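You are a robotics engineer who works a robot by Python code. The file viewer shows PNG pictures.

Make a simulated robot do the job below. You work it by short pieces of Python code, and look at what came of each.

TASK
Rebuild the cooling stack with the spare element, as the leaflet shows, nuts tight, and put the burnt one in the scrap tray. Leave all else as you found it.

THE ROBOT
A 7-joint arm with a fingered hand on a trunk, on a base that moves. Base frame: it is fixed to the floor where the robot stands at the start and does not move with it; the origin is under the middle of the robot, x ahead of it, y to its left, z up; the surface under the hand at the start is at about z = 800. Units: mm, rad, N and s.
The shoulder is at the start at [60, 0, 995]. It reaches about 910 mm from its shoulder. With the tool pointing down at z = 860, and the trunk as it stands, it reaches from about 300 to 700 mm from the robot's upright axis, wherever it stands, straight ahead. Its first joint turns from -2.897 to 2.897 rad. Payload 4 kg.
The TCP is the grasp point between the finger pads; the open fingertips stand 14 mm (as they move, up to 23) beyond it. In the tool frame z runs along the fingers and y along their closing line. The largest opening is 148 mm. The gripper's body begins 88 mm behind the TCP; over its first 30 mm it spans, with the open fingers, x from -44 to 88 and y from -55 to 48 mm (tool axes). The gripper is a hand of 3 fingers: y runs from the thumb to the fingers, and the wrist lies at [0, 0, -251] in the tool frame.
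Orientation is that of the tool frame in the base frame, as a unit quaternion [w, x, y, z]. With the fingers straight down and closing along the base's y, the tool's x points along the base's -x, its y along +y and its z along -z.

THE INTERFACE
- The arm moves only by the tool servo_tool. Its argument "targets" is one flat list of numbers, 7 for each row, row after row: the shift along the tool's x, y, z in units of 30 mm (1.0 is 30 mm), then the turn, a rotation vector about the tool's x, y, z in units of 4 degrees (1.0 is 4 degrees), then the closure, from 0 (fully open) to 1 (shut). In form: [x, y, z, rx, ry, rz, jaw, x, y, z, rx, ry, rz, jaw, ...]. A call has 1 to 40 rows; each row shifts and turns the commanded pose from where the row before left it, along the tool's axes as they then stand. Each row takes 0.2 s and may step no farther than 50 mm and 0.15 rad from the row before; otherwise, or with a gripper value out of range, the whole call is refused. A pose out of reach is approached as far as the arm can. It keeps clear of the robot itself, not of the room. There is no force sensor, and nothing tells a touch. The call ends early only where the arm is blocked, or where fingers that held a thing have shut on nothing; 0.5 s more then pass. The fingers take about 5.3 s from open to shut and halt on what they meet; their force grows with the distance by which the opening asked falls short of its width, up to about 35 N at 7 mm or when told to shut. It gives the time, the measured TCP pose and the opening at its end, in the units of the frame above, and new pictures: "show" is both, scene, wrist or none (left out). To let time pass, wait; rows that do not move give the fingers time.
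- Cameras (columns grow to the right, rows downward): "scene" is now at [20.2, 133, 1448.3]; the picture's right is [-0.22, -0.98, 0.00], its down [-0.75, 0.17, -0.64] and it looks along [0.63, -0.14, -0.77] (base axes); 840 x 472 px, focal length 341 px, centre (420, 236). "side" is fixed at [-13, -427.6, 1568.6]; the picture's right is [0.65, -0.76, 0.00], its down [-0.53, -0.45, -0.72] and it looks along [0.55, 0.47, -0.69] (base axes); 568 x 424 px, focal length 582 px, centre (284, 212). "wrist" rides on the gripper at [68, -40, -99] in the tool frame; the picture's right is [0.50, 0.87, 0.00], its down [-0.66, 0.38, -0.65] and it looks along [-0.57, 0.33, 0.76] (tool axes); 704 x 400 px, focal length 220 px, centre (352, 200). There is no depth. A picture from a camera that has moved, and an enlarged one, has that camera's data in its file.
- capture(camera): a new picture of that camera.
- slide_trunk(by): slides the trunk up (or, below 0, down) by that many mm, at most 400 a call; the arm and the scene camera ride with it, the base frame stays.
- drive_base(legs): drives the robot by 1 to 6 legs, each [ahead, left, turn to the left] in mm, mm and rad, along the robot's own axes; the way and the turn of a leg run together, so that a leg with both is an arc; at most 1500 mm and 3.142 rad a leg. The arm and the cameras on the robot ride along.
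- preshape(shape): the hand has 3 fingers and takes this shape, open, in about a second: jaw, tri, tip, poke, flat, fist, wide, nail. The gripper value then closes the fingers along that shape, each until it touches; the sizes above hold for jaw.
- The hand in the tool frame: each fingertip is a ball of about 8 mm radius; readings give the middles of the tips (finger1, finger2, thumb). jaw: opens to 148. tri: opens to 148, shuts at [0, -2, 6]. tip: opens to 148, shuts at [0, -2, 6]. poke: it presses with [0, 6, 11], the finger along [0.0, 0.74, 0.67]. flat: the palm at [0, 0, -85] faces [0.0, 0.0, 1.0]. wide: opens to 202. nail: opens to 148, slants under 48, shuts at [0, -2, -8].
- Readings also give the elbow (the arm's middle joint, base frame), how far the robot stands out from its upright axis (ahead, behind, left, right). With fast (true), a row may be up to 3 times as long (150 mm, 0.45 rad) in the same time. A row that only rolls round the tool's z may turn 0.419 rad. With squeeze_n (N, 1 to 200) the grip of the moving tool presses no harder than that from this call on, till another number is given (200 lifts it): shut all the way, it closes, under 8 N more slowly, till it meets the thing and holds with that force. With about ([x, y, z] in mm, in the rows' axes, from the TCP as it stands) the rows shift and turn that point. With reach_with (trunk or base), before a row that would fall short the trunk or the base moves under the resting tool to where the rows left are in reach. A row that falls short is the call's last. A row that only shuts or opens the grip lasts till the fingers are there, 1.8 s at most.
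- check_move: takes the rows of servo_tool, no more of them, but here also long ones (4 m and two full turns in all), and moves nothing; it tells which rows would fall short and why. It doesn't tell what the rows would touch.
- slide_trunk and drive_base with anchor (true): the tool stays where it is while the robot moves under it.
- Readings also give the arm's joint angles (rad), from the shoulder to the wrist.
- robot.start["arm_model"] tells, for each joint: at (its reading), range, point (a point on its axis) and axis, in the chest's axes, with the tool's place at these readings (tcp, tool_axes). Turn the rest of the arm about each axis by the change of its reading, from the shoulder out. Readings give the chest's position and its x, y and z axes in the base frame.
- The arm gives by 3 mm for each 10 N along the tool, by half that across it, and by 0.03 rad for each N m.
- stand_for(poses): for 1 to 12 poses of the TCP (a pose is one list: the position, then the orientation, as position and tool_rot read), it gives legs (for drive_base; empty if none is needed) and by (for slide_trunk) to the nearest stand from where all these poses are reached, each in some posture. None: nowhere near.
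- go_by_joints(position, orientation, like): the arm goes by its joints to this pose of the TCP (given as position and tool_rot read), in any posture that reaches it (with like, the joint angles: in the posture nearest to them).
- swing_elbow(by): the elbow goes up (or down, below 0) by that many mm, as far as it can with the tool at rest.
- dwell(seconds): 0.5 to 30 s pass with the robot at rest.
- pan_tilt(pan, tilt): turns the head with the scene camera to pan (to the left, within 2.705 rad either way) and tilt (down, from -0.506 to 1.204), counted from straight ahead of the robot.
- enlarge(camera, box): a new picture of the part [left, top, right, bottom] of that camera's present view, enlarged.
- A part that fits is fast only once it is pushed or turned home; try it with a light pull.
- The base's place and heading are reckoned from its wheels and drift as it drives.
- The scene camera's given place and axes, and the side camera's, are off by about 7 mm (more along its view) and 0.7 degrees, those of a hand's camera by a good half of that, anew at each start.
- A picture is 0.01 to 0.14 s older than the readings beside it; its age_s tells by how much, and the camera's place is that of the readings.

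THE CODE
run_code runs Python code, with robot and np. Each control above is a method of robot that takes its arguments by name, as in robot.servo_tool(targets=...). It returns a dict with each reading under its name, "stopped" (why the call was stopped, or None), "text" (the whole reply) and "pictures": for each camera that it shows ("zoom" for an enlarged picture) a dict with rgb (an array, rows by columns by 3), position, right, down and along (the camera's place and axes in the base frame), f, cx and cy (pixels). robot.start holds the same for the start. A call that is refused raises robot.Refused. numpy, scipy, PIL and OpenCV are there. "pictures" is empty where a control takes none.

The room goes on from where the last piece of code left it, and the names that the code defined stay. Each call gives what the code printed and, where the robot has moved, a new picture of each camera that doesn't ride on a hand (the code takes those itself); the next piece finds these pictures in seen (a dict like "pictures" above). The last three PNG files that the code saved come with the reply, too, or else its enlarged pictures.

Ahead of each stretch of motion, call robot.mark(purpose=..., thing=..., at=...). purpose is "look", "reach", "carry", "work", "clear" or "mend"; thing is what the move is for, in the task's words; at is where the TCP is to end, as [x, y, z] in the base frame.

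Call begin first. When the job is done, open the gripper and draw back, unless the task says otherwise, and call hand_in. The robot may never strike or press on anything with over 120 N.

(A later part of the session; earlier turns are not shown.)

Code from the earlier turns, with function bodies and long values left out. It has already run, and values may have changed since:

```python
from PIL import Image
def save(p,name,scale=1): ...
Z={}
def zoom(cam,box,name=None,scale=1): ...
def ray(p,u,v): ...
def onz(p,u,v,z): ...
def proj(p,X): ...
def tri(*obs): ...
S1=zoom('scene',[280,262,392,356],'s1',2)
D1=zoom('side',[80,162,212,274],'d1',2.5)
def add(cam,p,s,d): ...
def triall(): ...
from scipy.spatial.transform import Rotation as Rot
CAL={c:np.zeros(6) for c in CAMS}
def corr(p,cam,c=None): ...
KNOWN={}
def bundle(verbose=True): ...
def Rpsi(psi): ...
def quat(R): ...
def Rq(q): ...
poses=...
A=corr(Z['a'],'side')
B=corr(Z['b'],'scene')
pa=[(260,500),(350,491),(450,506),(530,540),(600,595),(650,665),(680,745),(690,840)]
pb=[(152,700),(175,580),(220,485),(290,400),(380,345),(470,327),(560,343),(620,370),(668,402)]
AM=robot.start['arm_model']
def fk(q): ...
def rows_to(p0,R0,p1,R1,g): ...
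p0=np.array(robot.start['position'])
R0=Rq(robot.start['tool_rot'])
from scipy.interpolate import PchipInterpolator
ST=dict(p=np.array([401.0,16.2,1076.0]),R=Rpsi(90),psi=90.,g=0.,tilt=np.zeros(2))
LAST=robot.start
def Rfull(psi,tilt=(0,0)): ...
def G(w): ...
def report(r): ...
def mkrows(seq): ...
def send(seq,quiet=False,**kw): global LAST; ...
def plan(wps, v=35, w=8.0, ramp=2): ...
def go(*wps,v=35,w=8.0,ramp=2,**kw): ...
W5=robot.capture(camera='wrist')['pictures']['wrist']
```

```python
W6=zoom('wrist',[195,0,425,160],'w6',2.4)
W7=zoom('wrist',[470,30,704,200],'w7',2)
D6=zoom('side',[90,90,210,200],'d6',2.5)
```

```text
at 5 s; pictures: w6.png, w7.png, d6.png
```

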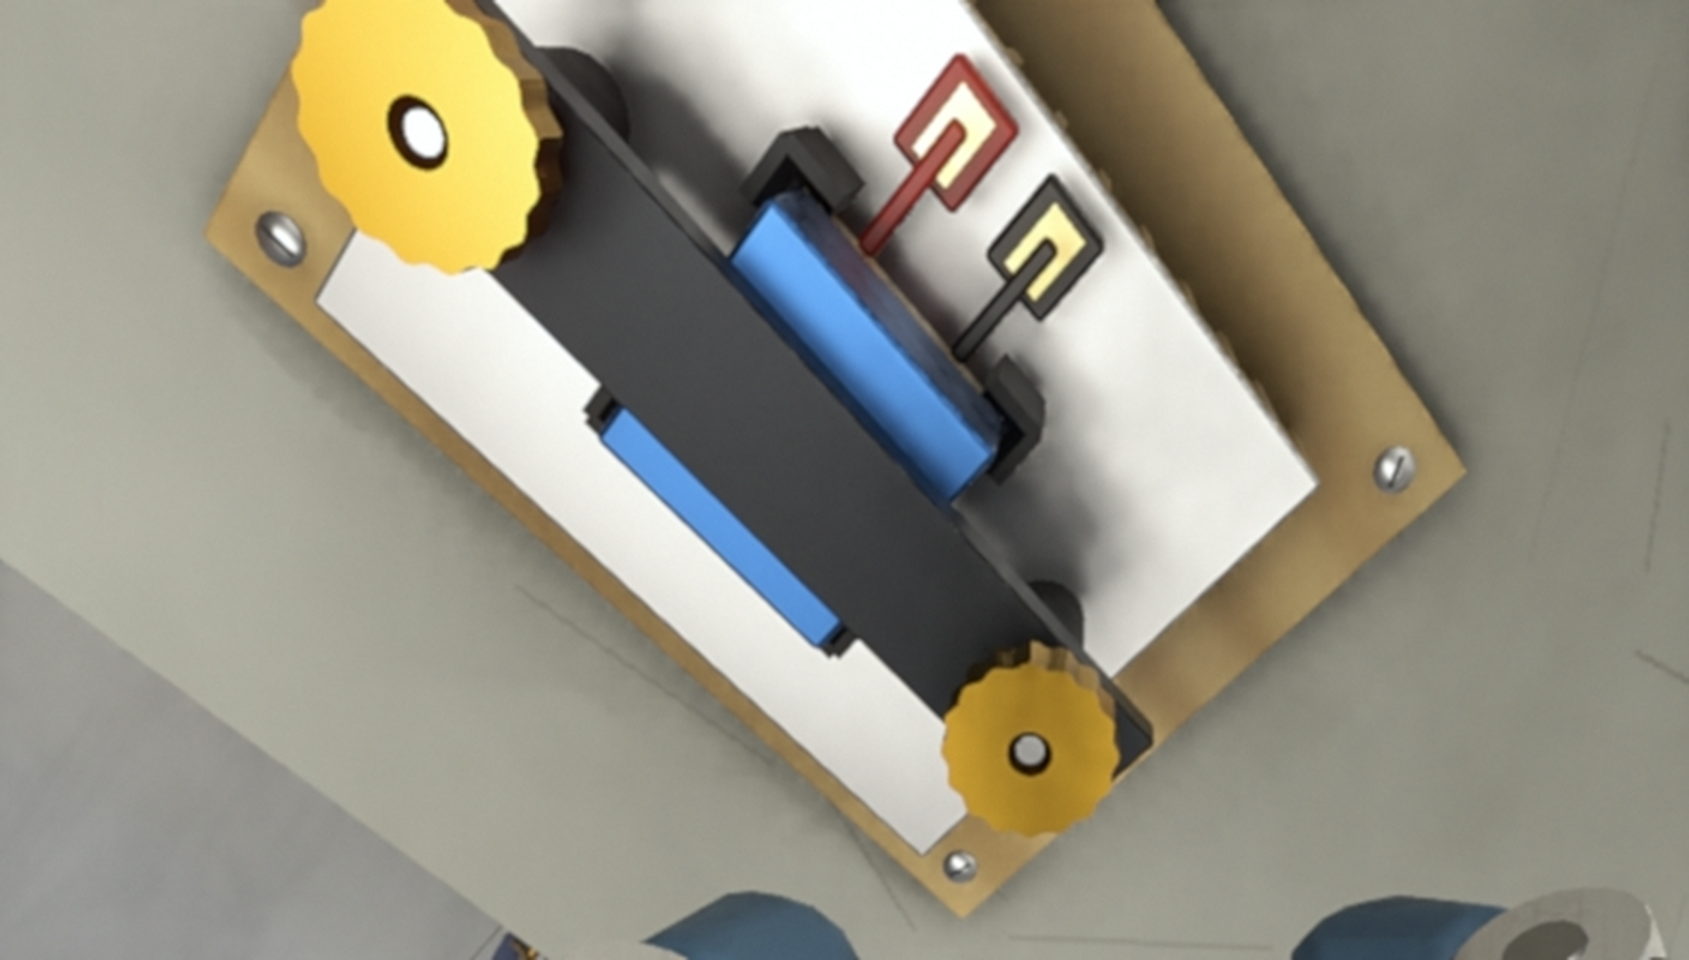

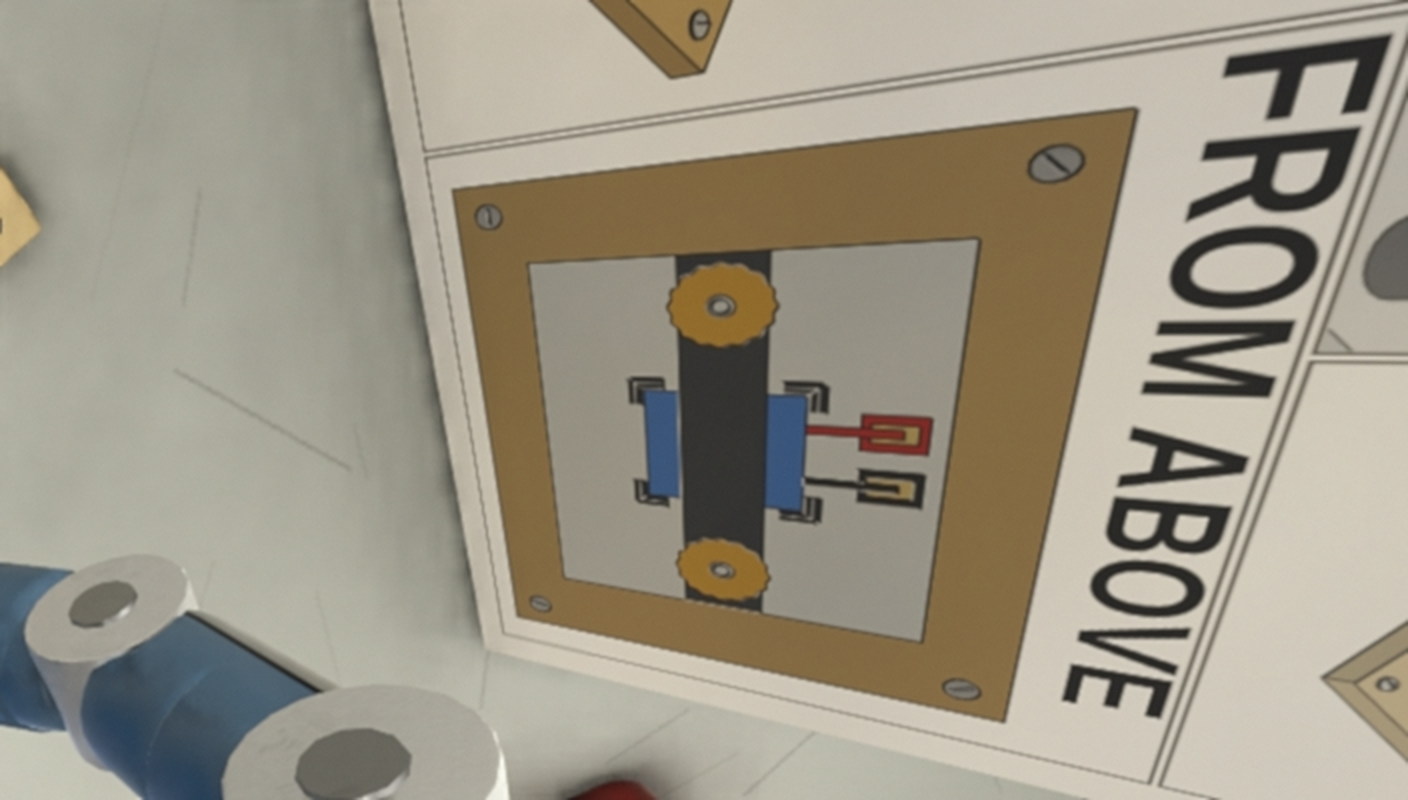

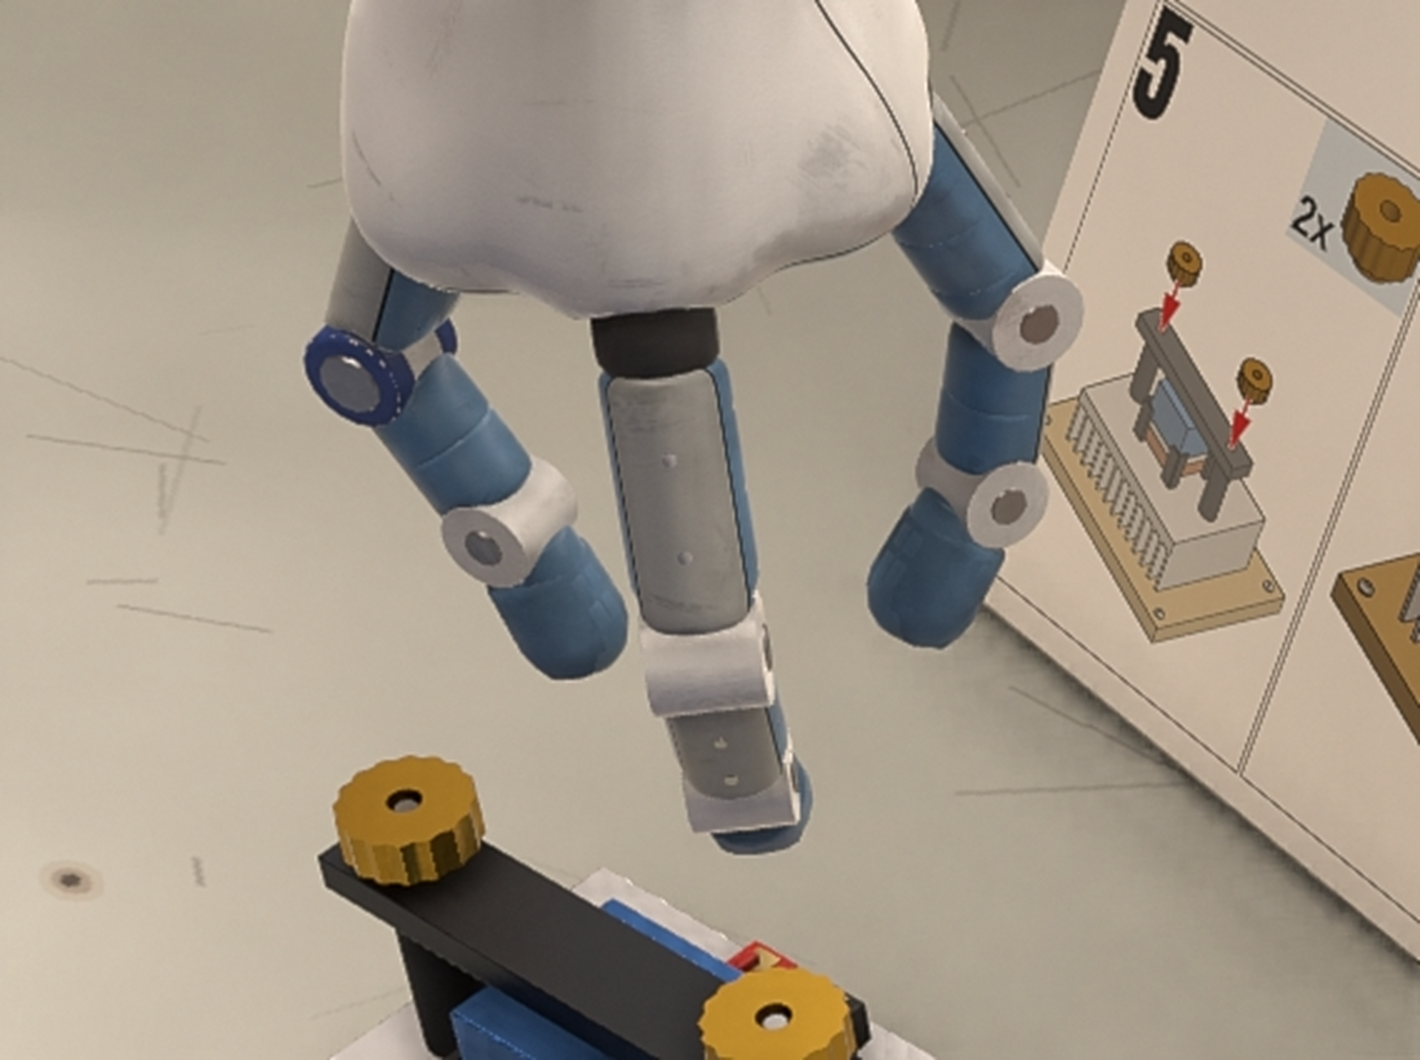

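```python
add('wrist',W6,2.4,dict(nutL=(418,132),nutR=(1029.5,753),scFL=(281,239),scFR=(959,865),scBR=(1394,469),hsFL=(317,299),hsFR=(923,854),hsBR=(1317,485),bFL=(205,234),bFR=(963,917),bBR=(1466,469),blkFL=(600,433),blkFR=(818,647)))
add('wrist',W7,2,dict(aScBL=(488,217),aScTL=(1056,163),aScTR=(961,689),aScBR=(540,603),aNutL=(721,306),aNutR=(722,570),lfBR=(486,649)))
add('side',D6,2.5,dict(thPin2=(483,547),thPinM2=(348,381)))
W8=zoom('wrist',[160,130,540,330],'w8',2.4)
S8=zoom('scene',[290,190,390,270],'s8',2)
P=bundle()
```

```text
scene [-7.728  5.339 -3.329] [ 0.35  -0.865  0.249] sd [1.803 1.904 2.877]
side [ 1.322  0.398 -5.193] [-0.431  0.143  0.025] sd [2.256 2.285 3.873]
wrist [ 2.397 -1.598 -3.701] [ 0.24  -0.024 -0.262] sd [0.623 1.648 2.001]
nutL [392.8 301.2 900.6] [0.7 0.9 2.6] [0.2 0.1 0.2]
nutR [398.4 204.9 900.6] [0.4 0.5 2.6] [0.1 0.2 0.2 0.1]
scFL [330.7 329.9 808.5] [0.8 1.  2.8] [0.  0.3 0.3]
scFR [340.2 169.3 808.5] [0.5 0.4 2.8] [0.6 0.6 0.4 0.8]
scBR [460.5 176.4 808.5] [0.4 0.4 2.8] [0.3 0.3 0.4 0.3]
hsFL [342.3 314.1 841.5] [0.8 0.9 2.7] [0.7 0.4 1. ]
hsFR [349.8 186.5 841.6] [0.5 0.5 2.7] [0.5 0.4 0.7 0.2]
hsBR [448.9 192.2 841.6] [0.4 0.4 2.7] [0.2 0.2 0.7 0.6]
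bFL [320.6 339.2 806.7] [0.9 1.  2.8] [0.7 0.7 0.4]
bFR [331.  158.7 806.8] [0.5 0.4 2.8] [0.6 0.2 0.8 0.3]
bBR [470.7 167.2 806.7] [0.4 0.4 2.8] [0.6 0.1 0.8 0.8]
blkFL [375.3 271.4 877.8] [0.6 0.7 2.7] [1.1 0.8 0.9]
blkFR [377.5 232.5 878.4] [0.5 0.6 2.7] [1.  1.2 0.5]
barFL [381.2 316.3 886.2] [0.8 0.9 2.7] [0.1 0.2]
barFR [388.6 188.2 886.2] [0.5 0.5 2.7] [0.5 0.6]
barBR [409.9 189.6 886.2] [0.5 0.5 2.7] [0.4 0.4]
eRL [ 748.5 -165.   817.4] [1.9 1.6 3. ] [0.4 0.3]
eBL [ 783.3 -185.2  817.4] [2.1 1.7 3. ] [0.3 0.3]
eRF [ 728.4 -199.7  817.4] [1.9 1.7 3. ] [0.3 0.3]
leadR [ 768.6 -152.5  815. ] [2.  1.6 3. ] [0.1 0.1]
leadB [ 784.3 -161.5  815.1] [2.1 1.7 3. ] [0.3 0.3]
hRL [ 742.9 -144.8  802.3] [1.9 1.5 3. ] [0.2 0.1]
hRF [ 707.7 -205.   802.3] [1.8 1.6 3. ] [0.3 0.3]
hBL [ 803.6 -179.3  802.3] [2.2 1.8 3. ] [0.6 0.4]
lfBR [521.8 -33.5 802.8] [0.8 0.8 2.9] [0.5 0.7 0.7 0.6]
lfBL [579.4 384.7 802.8] [1.5 1.4 2.9] [0.5 2.3]
aScBL [550.8 107.7 819.9] [0.7 0.6 2.8] [0.1 0.4 0.7 0.2]
aScTL [594.9 101.5 897.3] [0.9 0.7 2.7] [0.3 0.4 0.1]
aNutL [569.4  81.5 859.2] [0.9 0.7 2.8] [0.3 0.6 0.1]
aNutR [559.8  10.5 858.6] [0.8 0.8 2.8] [0.5 0.5 0.7 0.3]
p3 [652.4 114.1 999.6] [1.6 0.9 2.8] [0.8 1.  0.5]
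p6 [563.5 180.1 817.7] [1.4 0.8 3.2] [0.5 0.8 0.3]
ws1 [ 370.9   11.4 1231.3] [1.  0.7 2.5] [0.6 1.1]
aScTR [578.4 -16.1 897.3] [0.9 0.9 2.7] [0.1 0.8 0.2]
aScBR [534.4 -10.  819.9] [0.8 0.9 2.8] [0.2 0.4 0.3]
thPin [ 392.2  -63.9 1092.1] [0.8 0.8 2.5] [0.3 0.6 0.4]
f1PinM [ 337.9   41.3 1123.8] [0.7 1.5 2.8] [0.9 0.3]
thPinM [ 390.5  -51.1 1124.6] [0.9 0.8 2.5] [0.6 0.2]
f1Pin [ 328.1   47.3 1091.7] [0.6 0.9 2.6] [0.6 0.4]
at 5 s; pictures: w8.png, s8.png
```

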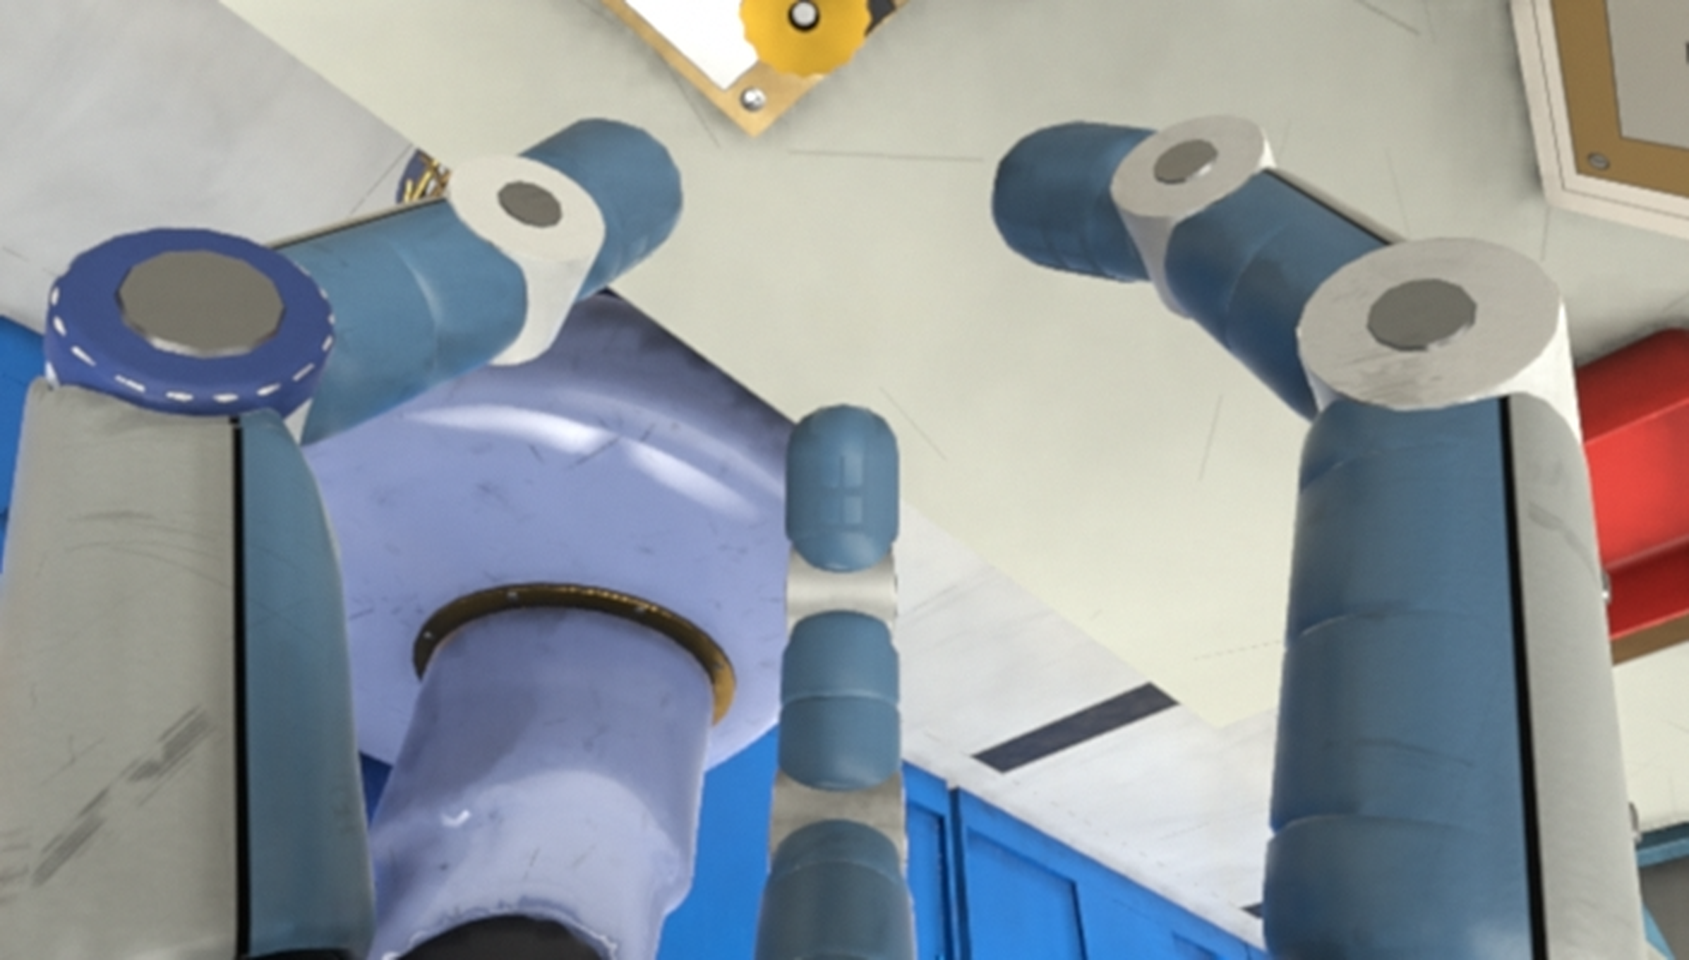

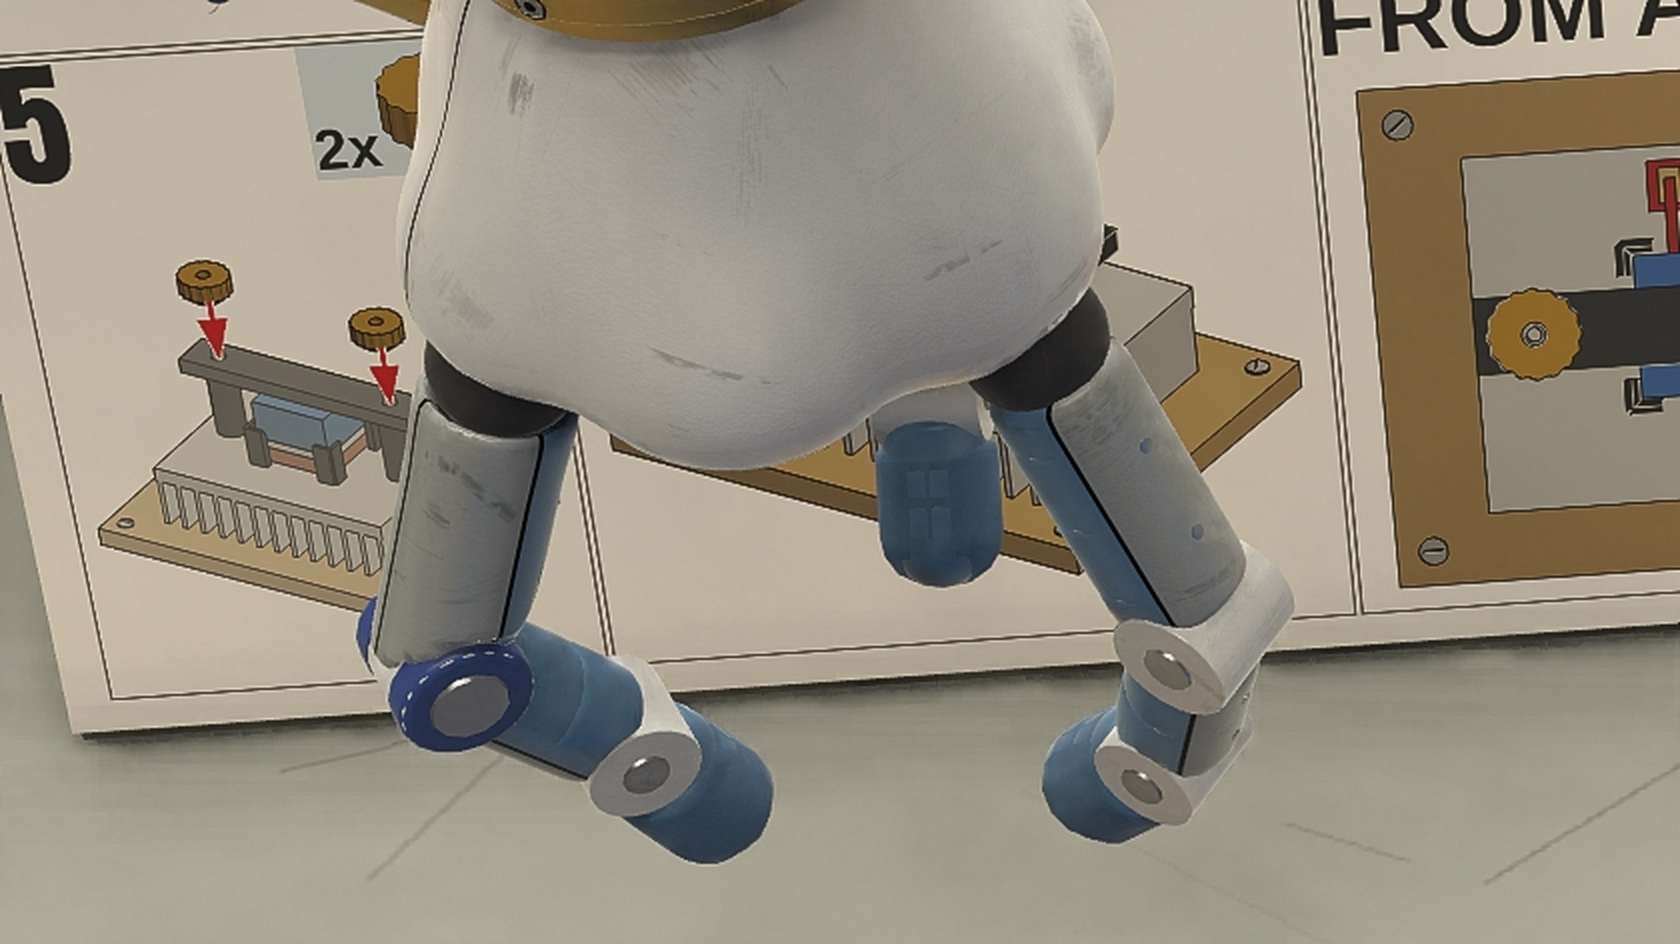

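```python
def tipsW(r): return np.array(r['position'])+np.array(r['fingertips'])@Rq(r['tool_rot']).T
R5=LAST
T=tipsW(LAST)
KNOWN.update(t5f1=(T[0],.7),t5f2=(T[1],.7),t5th=(T[2],.7))
add('wrist',W8,2.4,dict(t5th=(607,194),t5f1=(1067,196),t5f2=(843,461)))
add('scene',S8,2,dict(t5th=(708,798),t5f2=(1106,780),t5f1=(940,524),thPin2=(645,775),thPinM2=(469,707)))
add('side',D6,2.5,dict(t5th=(572,625),t5f1=(922,594),t5f2=(752,797)))
P=bundle(False)
def showP(keys):
    for k in keys: print(k,P[k].round(1))
print(CAL);showP(['nutL','nutR','barFL','blkFL','hsFL','bFL','lfBR','hRL','t5f1','t5f2','t5th']);print(T)
def toolf(X,r=None):
    r=r or LAST;return (np.array(X)-r['position'])@Rq(r['tool_rot'])
print(toolf(P['thPin2']),toolf(P['thPinM2']),toolf(P['thPin'],robot.start),toolf(P['thPinM'],robot.start))
zt=P['nutR'][2];c=corr(W6,'wrist')
for uv in [(943,752),(1119,752),(1032,838),(1002,667)]: print(np.linalg.norm(onz(c,uv[0]/2.4,uv[1]/2.4,zt)-P['nutR']))
def zat(p,u,v,xy):
    o,d=ray(p,u,v);t=((np.array(xy[:2])-o[:2])@d[:2])/(d[:2]@d[:2]);return o+d*t
c=corr(D1,'side')
print('table',zat(c,777/2.5,1031/2.5,P['bFR']),zat(corr(S1,'scene'),403/2,908/2,P['bFL']))
print('bar bottom',zat(c,846/2.5,474/2.5,P['barFR']))
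e=onz(c,808/2.5,366/2.5,zt);print('nut bottom',e,zat(c,815/2.5,404/2.5,e))
print('blk bottom',zat(c,657/2.5,470/2.5,P['blkFR']))
```

```text
{'scene': array([-7.78 ,  4.719, -1.86 ,  0.006, -0.015,  0.004]), 'side': array([ 1.383, -0.591, -3.055, -0.008,  0.002,  0.   ]), 'wrist': array([ 2.442, -1.104, -3.317,  0.005,  0.   , -0.005])}
nutL [392.7 300.6 901.3]
nutR [398.4 204.6 901.3]
barFL [381.2 315.7 887. ]
blkFL [375.3 270.9 878.6]
hsFL [342.3 313.4 842.4]
bFL [320.7 338.5 807.7]
lfBR [521.6 -33.  803.7]
hRL [ 742.3 -143.9  803. ]
t5f1 [433.5 189.  983.5]
t5f2 [379.9 169.5 983.4]
t5th [389.1 225.8 983.7]
[[431.122 189.629 983.145]
 [380.284 170.842 983.584]
 [389.518 224.042 983.872]]
[ -7.735 -41.039 -13.985] [ -9.112 -58.907 -43.295] [  8.684 -79.447 -15.969] [ 10.468 -66.767 -48.464]
12.603810882017756
13.02360308907356
13.161300194234485
12.801536327461273
table [331.055 158.617 800.029] [320.776 338.408 798.885]
bar bottom [388.31  188.148 879.964]
nut bottom [389.641 195.124 901.318] [389.51  195.209 892.054]
blk bottom [377.287 232.216 861.154]
at 5 s; pictures: none, as the robot has not moved
```

```python
robot.mark(purpose='reach',thing='right nut',at=[398.5,204.7,903.7])
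r=go(dict(p=[398.5,204.7,925],psi=-126,g=G(40)),dict(p=[398.5,204.7,903.7],psi=-134,v=10))
W9=zoom('wrist',[180,0,520,240],'w9',2.4);R9=LAST
D9=zoom('side',[100,150,200,240],'d9',2)
S9=zoom('scene',[300,240,400,320],'s9',1.5)
```

```text
t 8.0 stop None pos [398.3, 205.1, 904.1] err [-0.2  0.4  0.4] roterr [-0.19 -0.17  0.06] psi -134.0 w 40.2 
  tips [[23.8, 13.9, 5.5], [-24.8, 13.8, 6.1], [0.1, -28.5, 6.0]] q [-0.389, 0.232, 0.178, 1.967, -0.054, 0.946, 2.93] chest [0.8, -0.5, 993.8]
at 8 s; pictures: scene, side, w9.png, d9.png, s9.png
```

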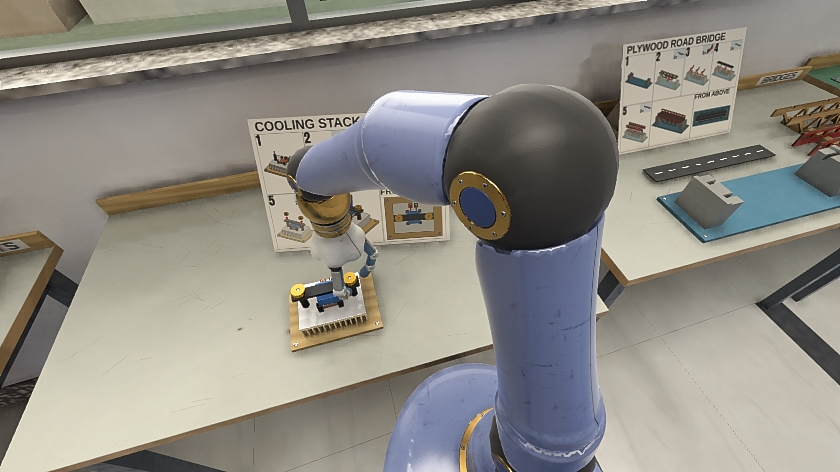

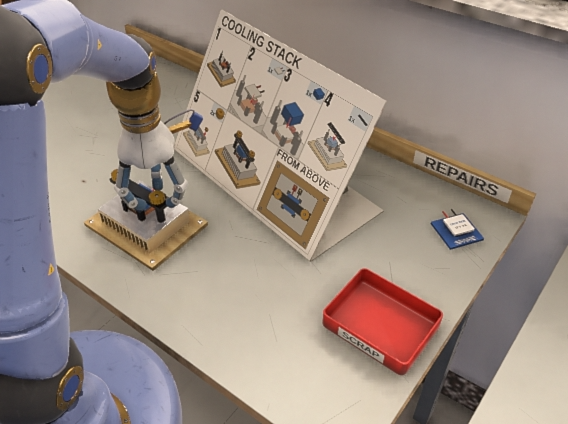

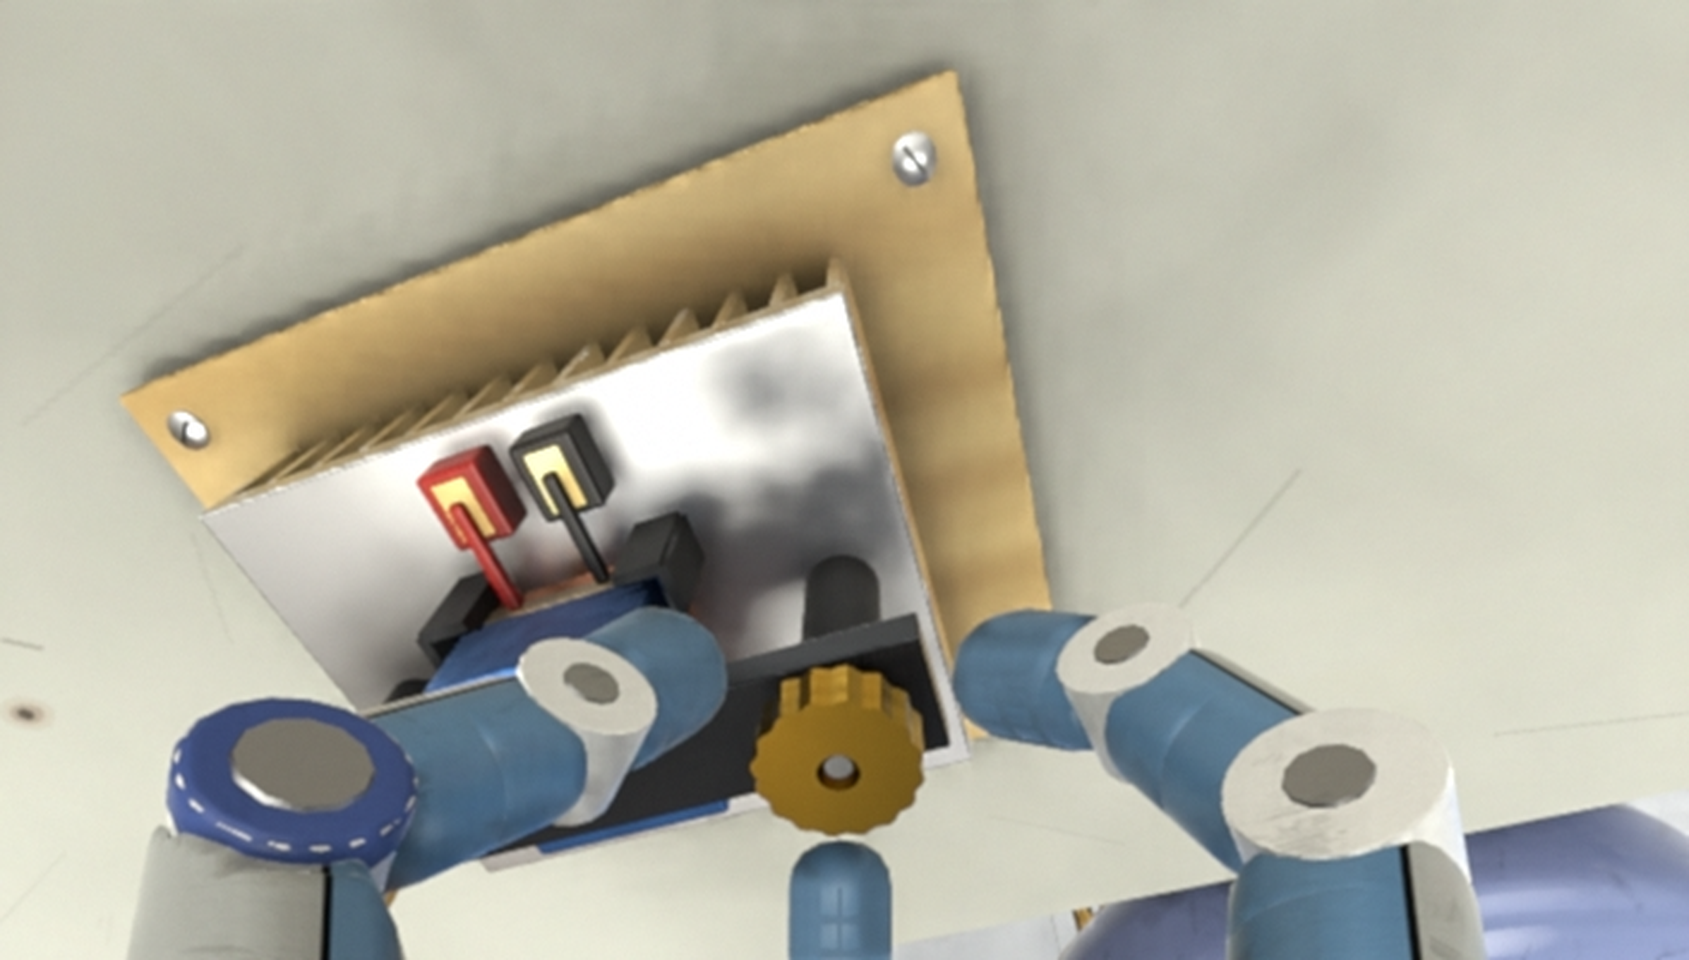

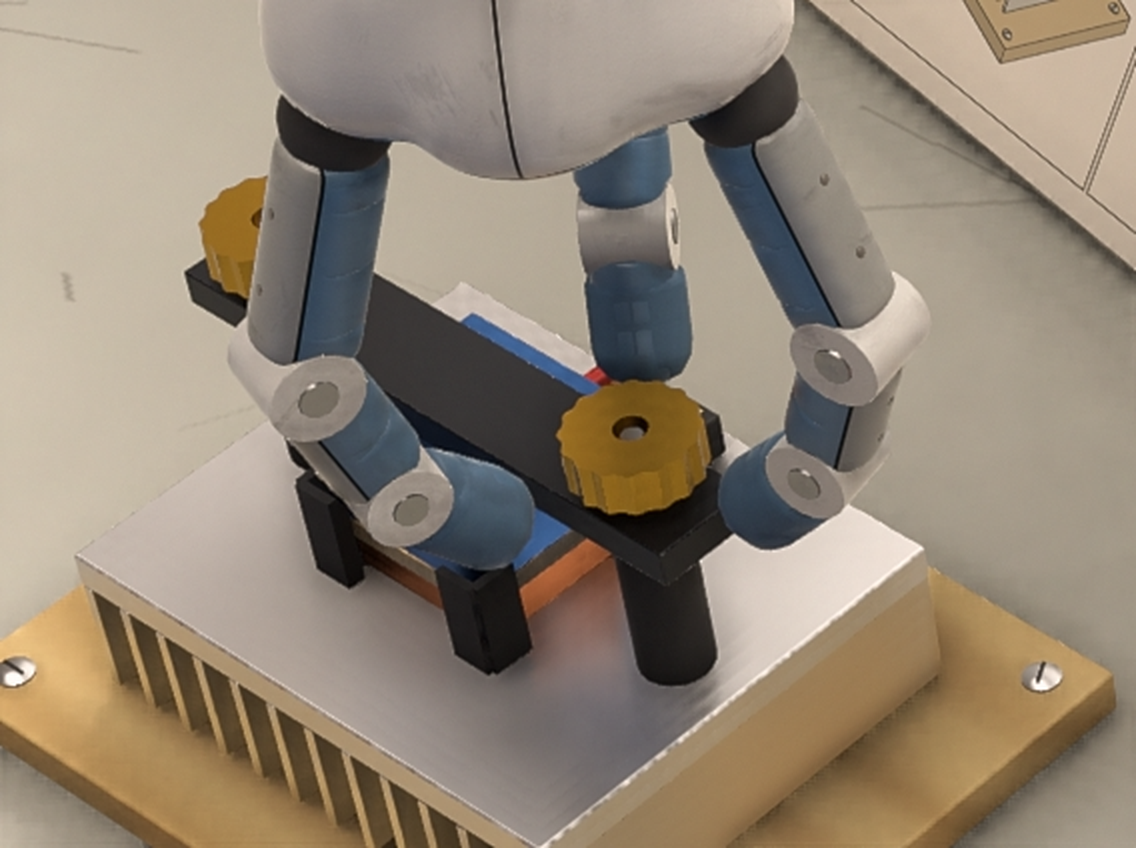

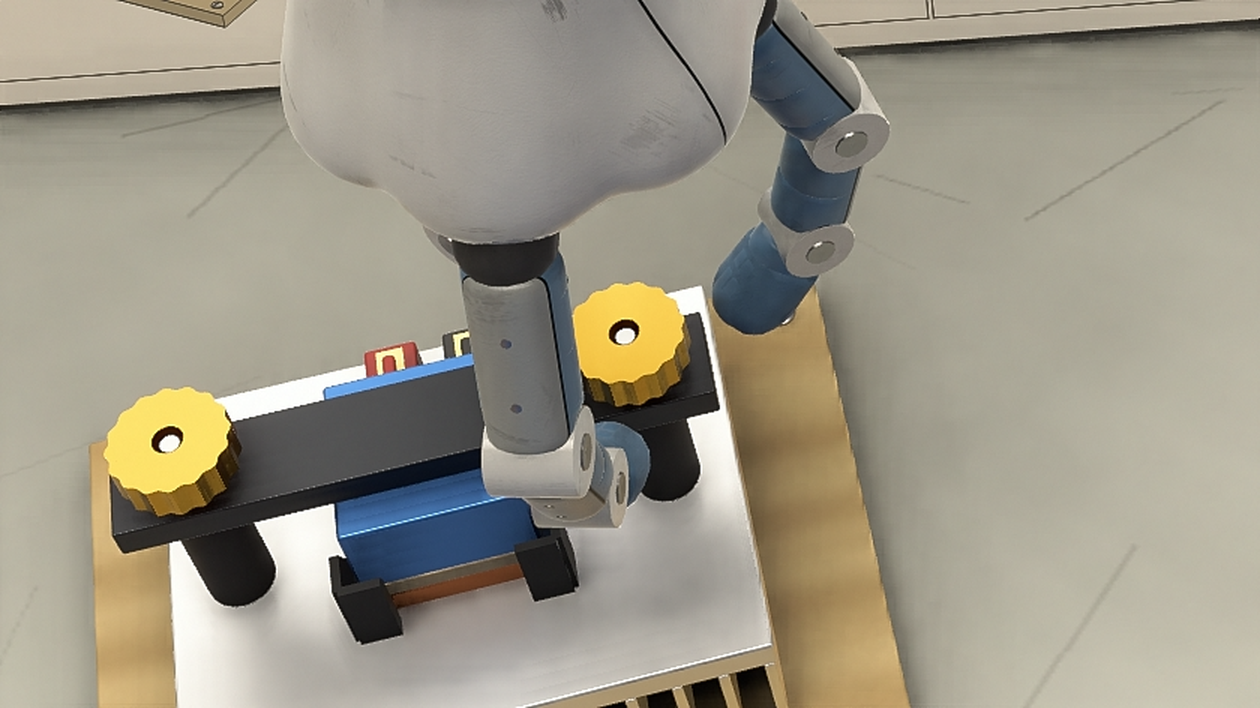

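```python
add('wrist',W9,2.4,dict(nutR=(839,772),scBR=(915,158),hsBR=(841,293),hsBL=(201,516),bBR=(957,72),hsFR=(969,759)))
def cur(): return np.r_[ST['p'],ST['psi'],ST['tilt'],ST['g']]
def grip(g,**kw):
    s=cur();s[6]=g;return send([s],**kw)
robot.mark(purpose='work',thing='right nut',at=[398.5,204.7,904.7])
r=grip(1,squeeze_n=20)
Wa=zoom('wrist',[290,130,410,230],'wa',1.5);Ra=LAST
r=go(dict(p=[398.5,204.7,904.7],psi=46),ramp=1)
Wb=zoom('wrist',[290,130,410,230],'wb',1.5);Rb=LAST
Db=zoom('side',[100,150,200,240],'db',2)
```

```text
t 9.6 stop None pos [399.4, 205.6, 902.7] err [ 0.9  0.9 -1. ] roterr [-0.15 -0.06  0.06] psi -134.0 w 19.9 
  tips [[14.4, 8.3, 6.5], [-15.2, 9.2, 6.0], [0.5, -18.1, 6.3]] q [-0.389, 0.232, 0.178, 1.967, -0.052, 0.944, 2.93] chest [1.0, -0.4, 993.8]
t 14.8 stop None pos [400.6, 203.8, 903.2] err [ 2.1 -0.9 -1.5] roterr [ 0.17 -0.19  0.46] psi 46.0 w 20.3 
  tips [[16.0, 9.2, 6.3], [-13.5, 9.2, 4.7], [-0.6, -18.0, 4.9]] q [0.031, 0.276, 0.661, 1.97, -0.206, 0.958, -0.082] chest [1.1, -0.7, 993.4]
at 15 s; pictures: scene, side, wa.png, wb.png, db.png
```

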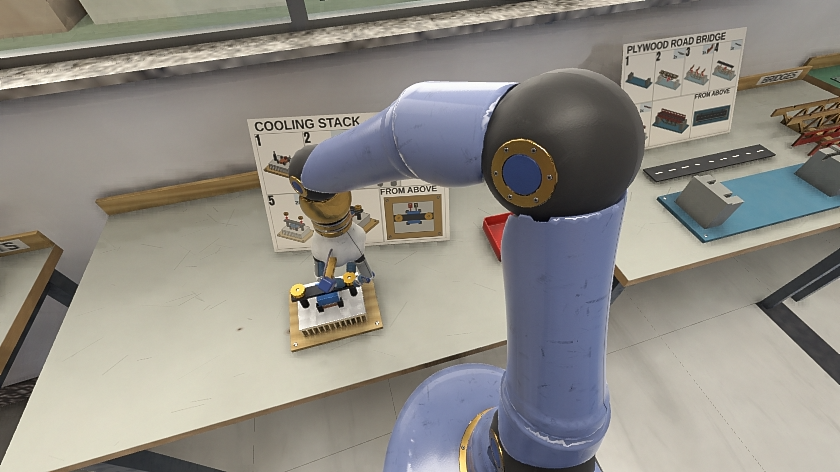

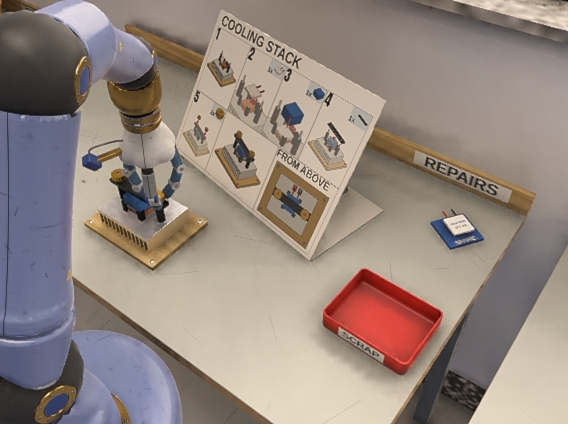

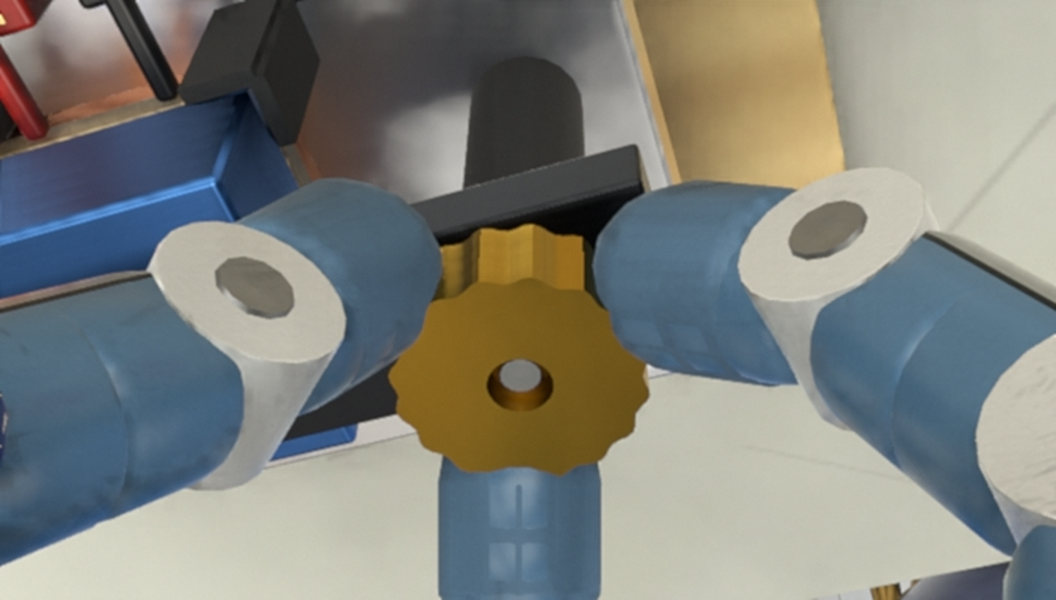

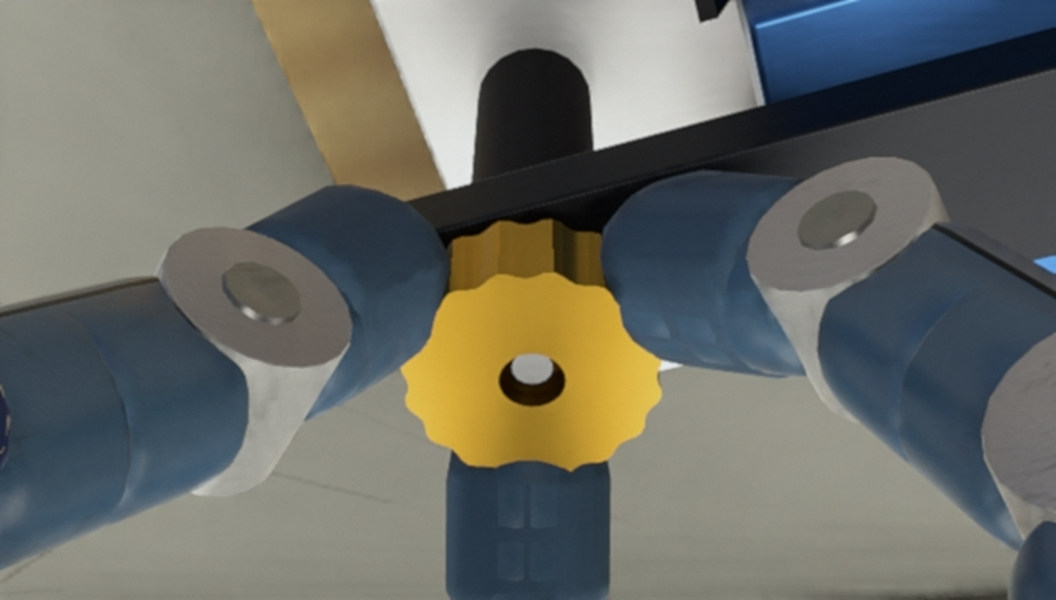

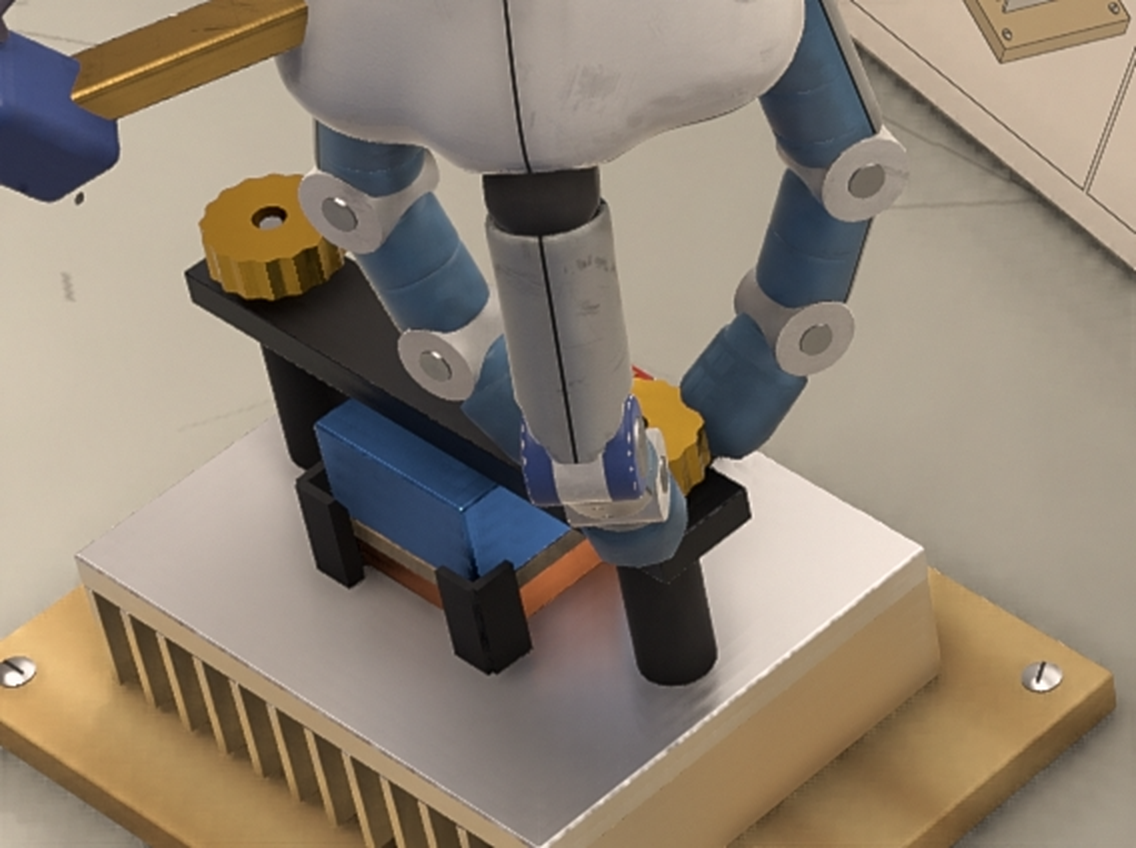

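```python
Sb=zoom('scene',[300,240,400,320])
def crop(p,box,s): return np.array(Image.fromarray(p['rgb']).crop(box).resize(((box[2]-box[0])*s,(box[3]-box[1])*s),Image.BICUBIC))
save(np.hstack([crop(S9,(365,170,485,290),6),crop(Sb,(365,170,485,290),6)]),'a.png')
save(np.hstack([crop(D9,(265,175,385,295),6),crop(Db,(265,175,385,295),6)]),'b.png')
Wc=zoom('wrist',[180,0,520,240],'wc',2.4)
```

```text
at 15 s; pictures: a.png, b.png, wc.png
```

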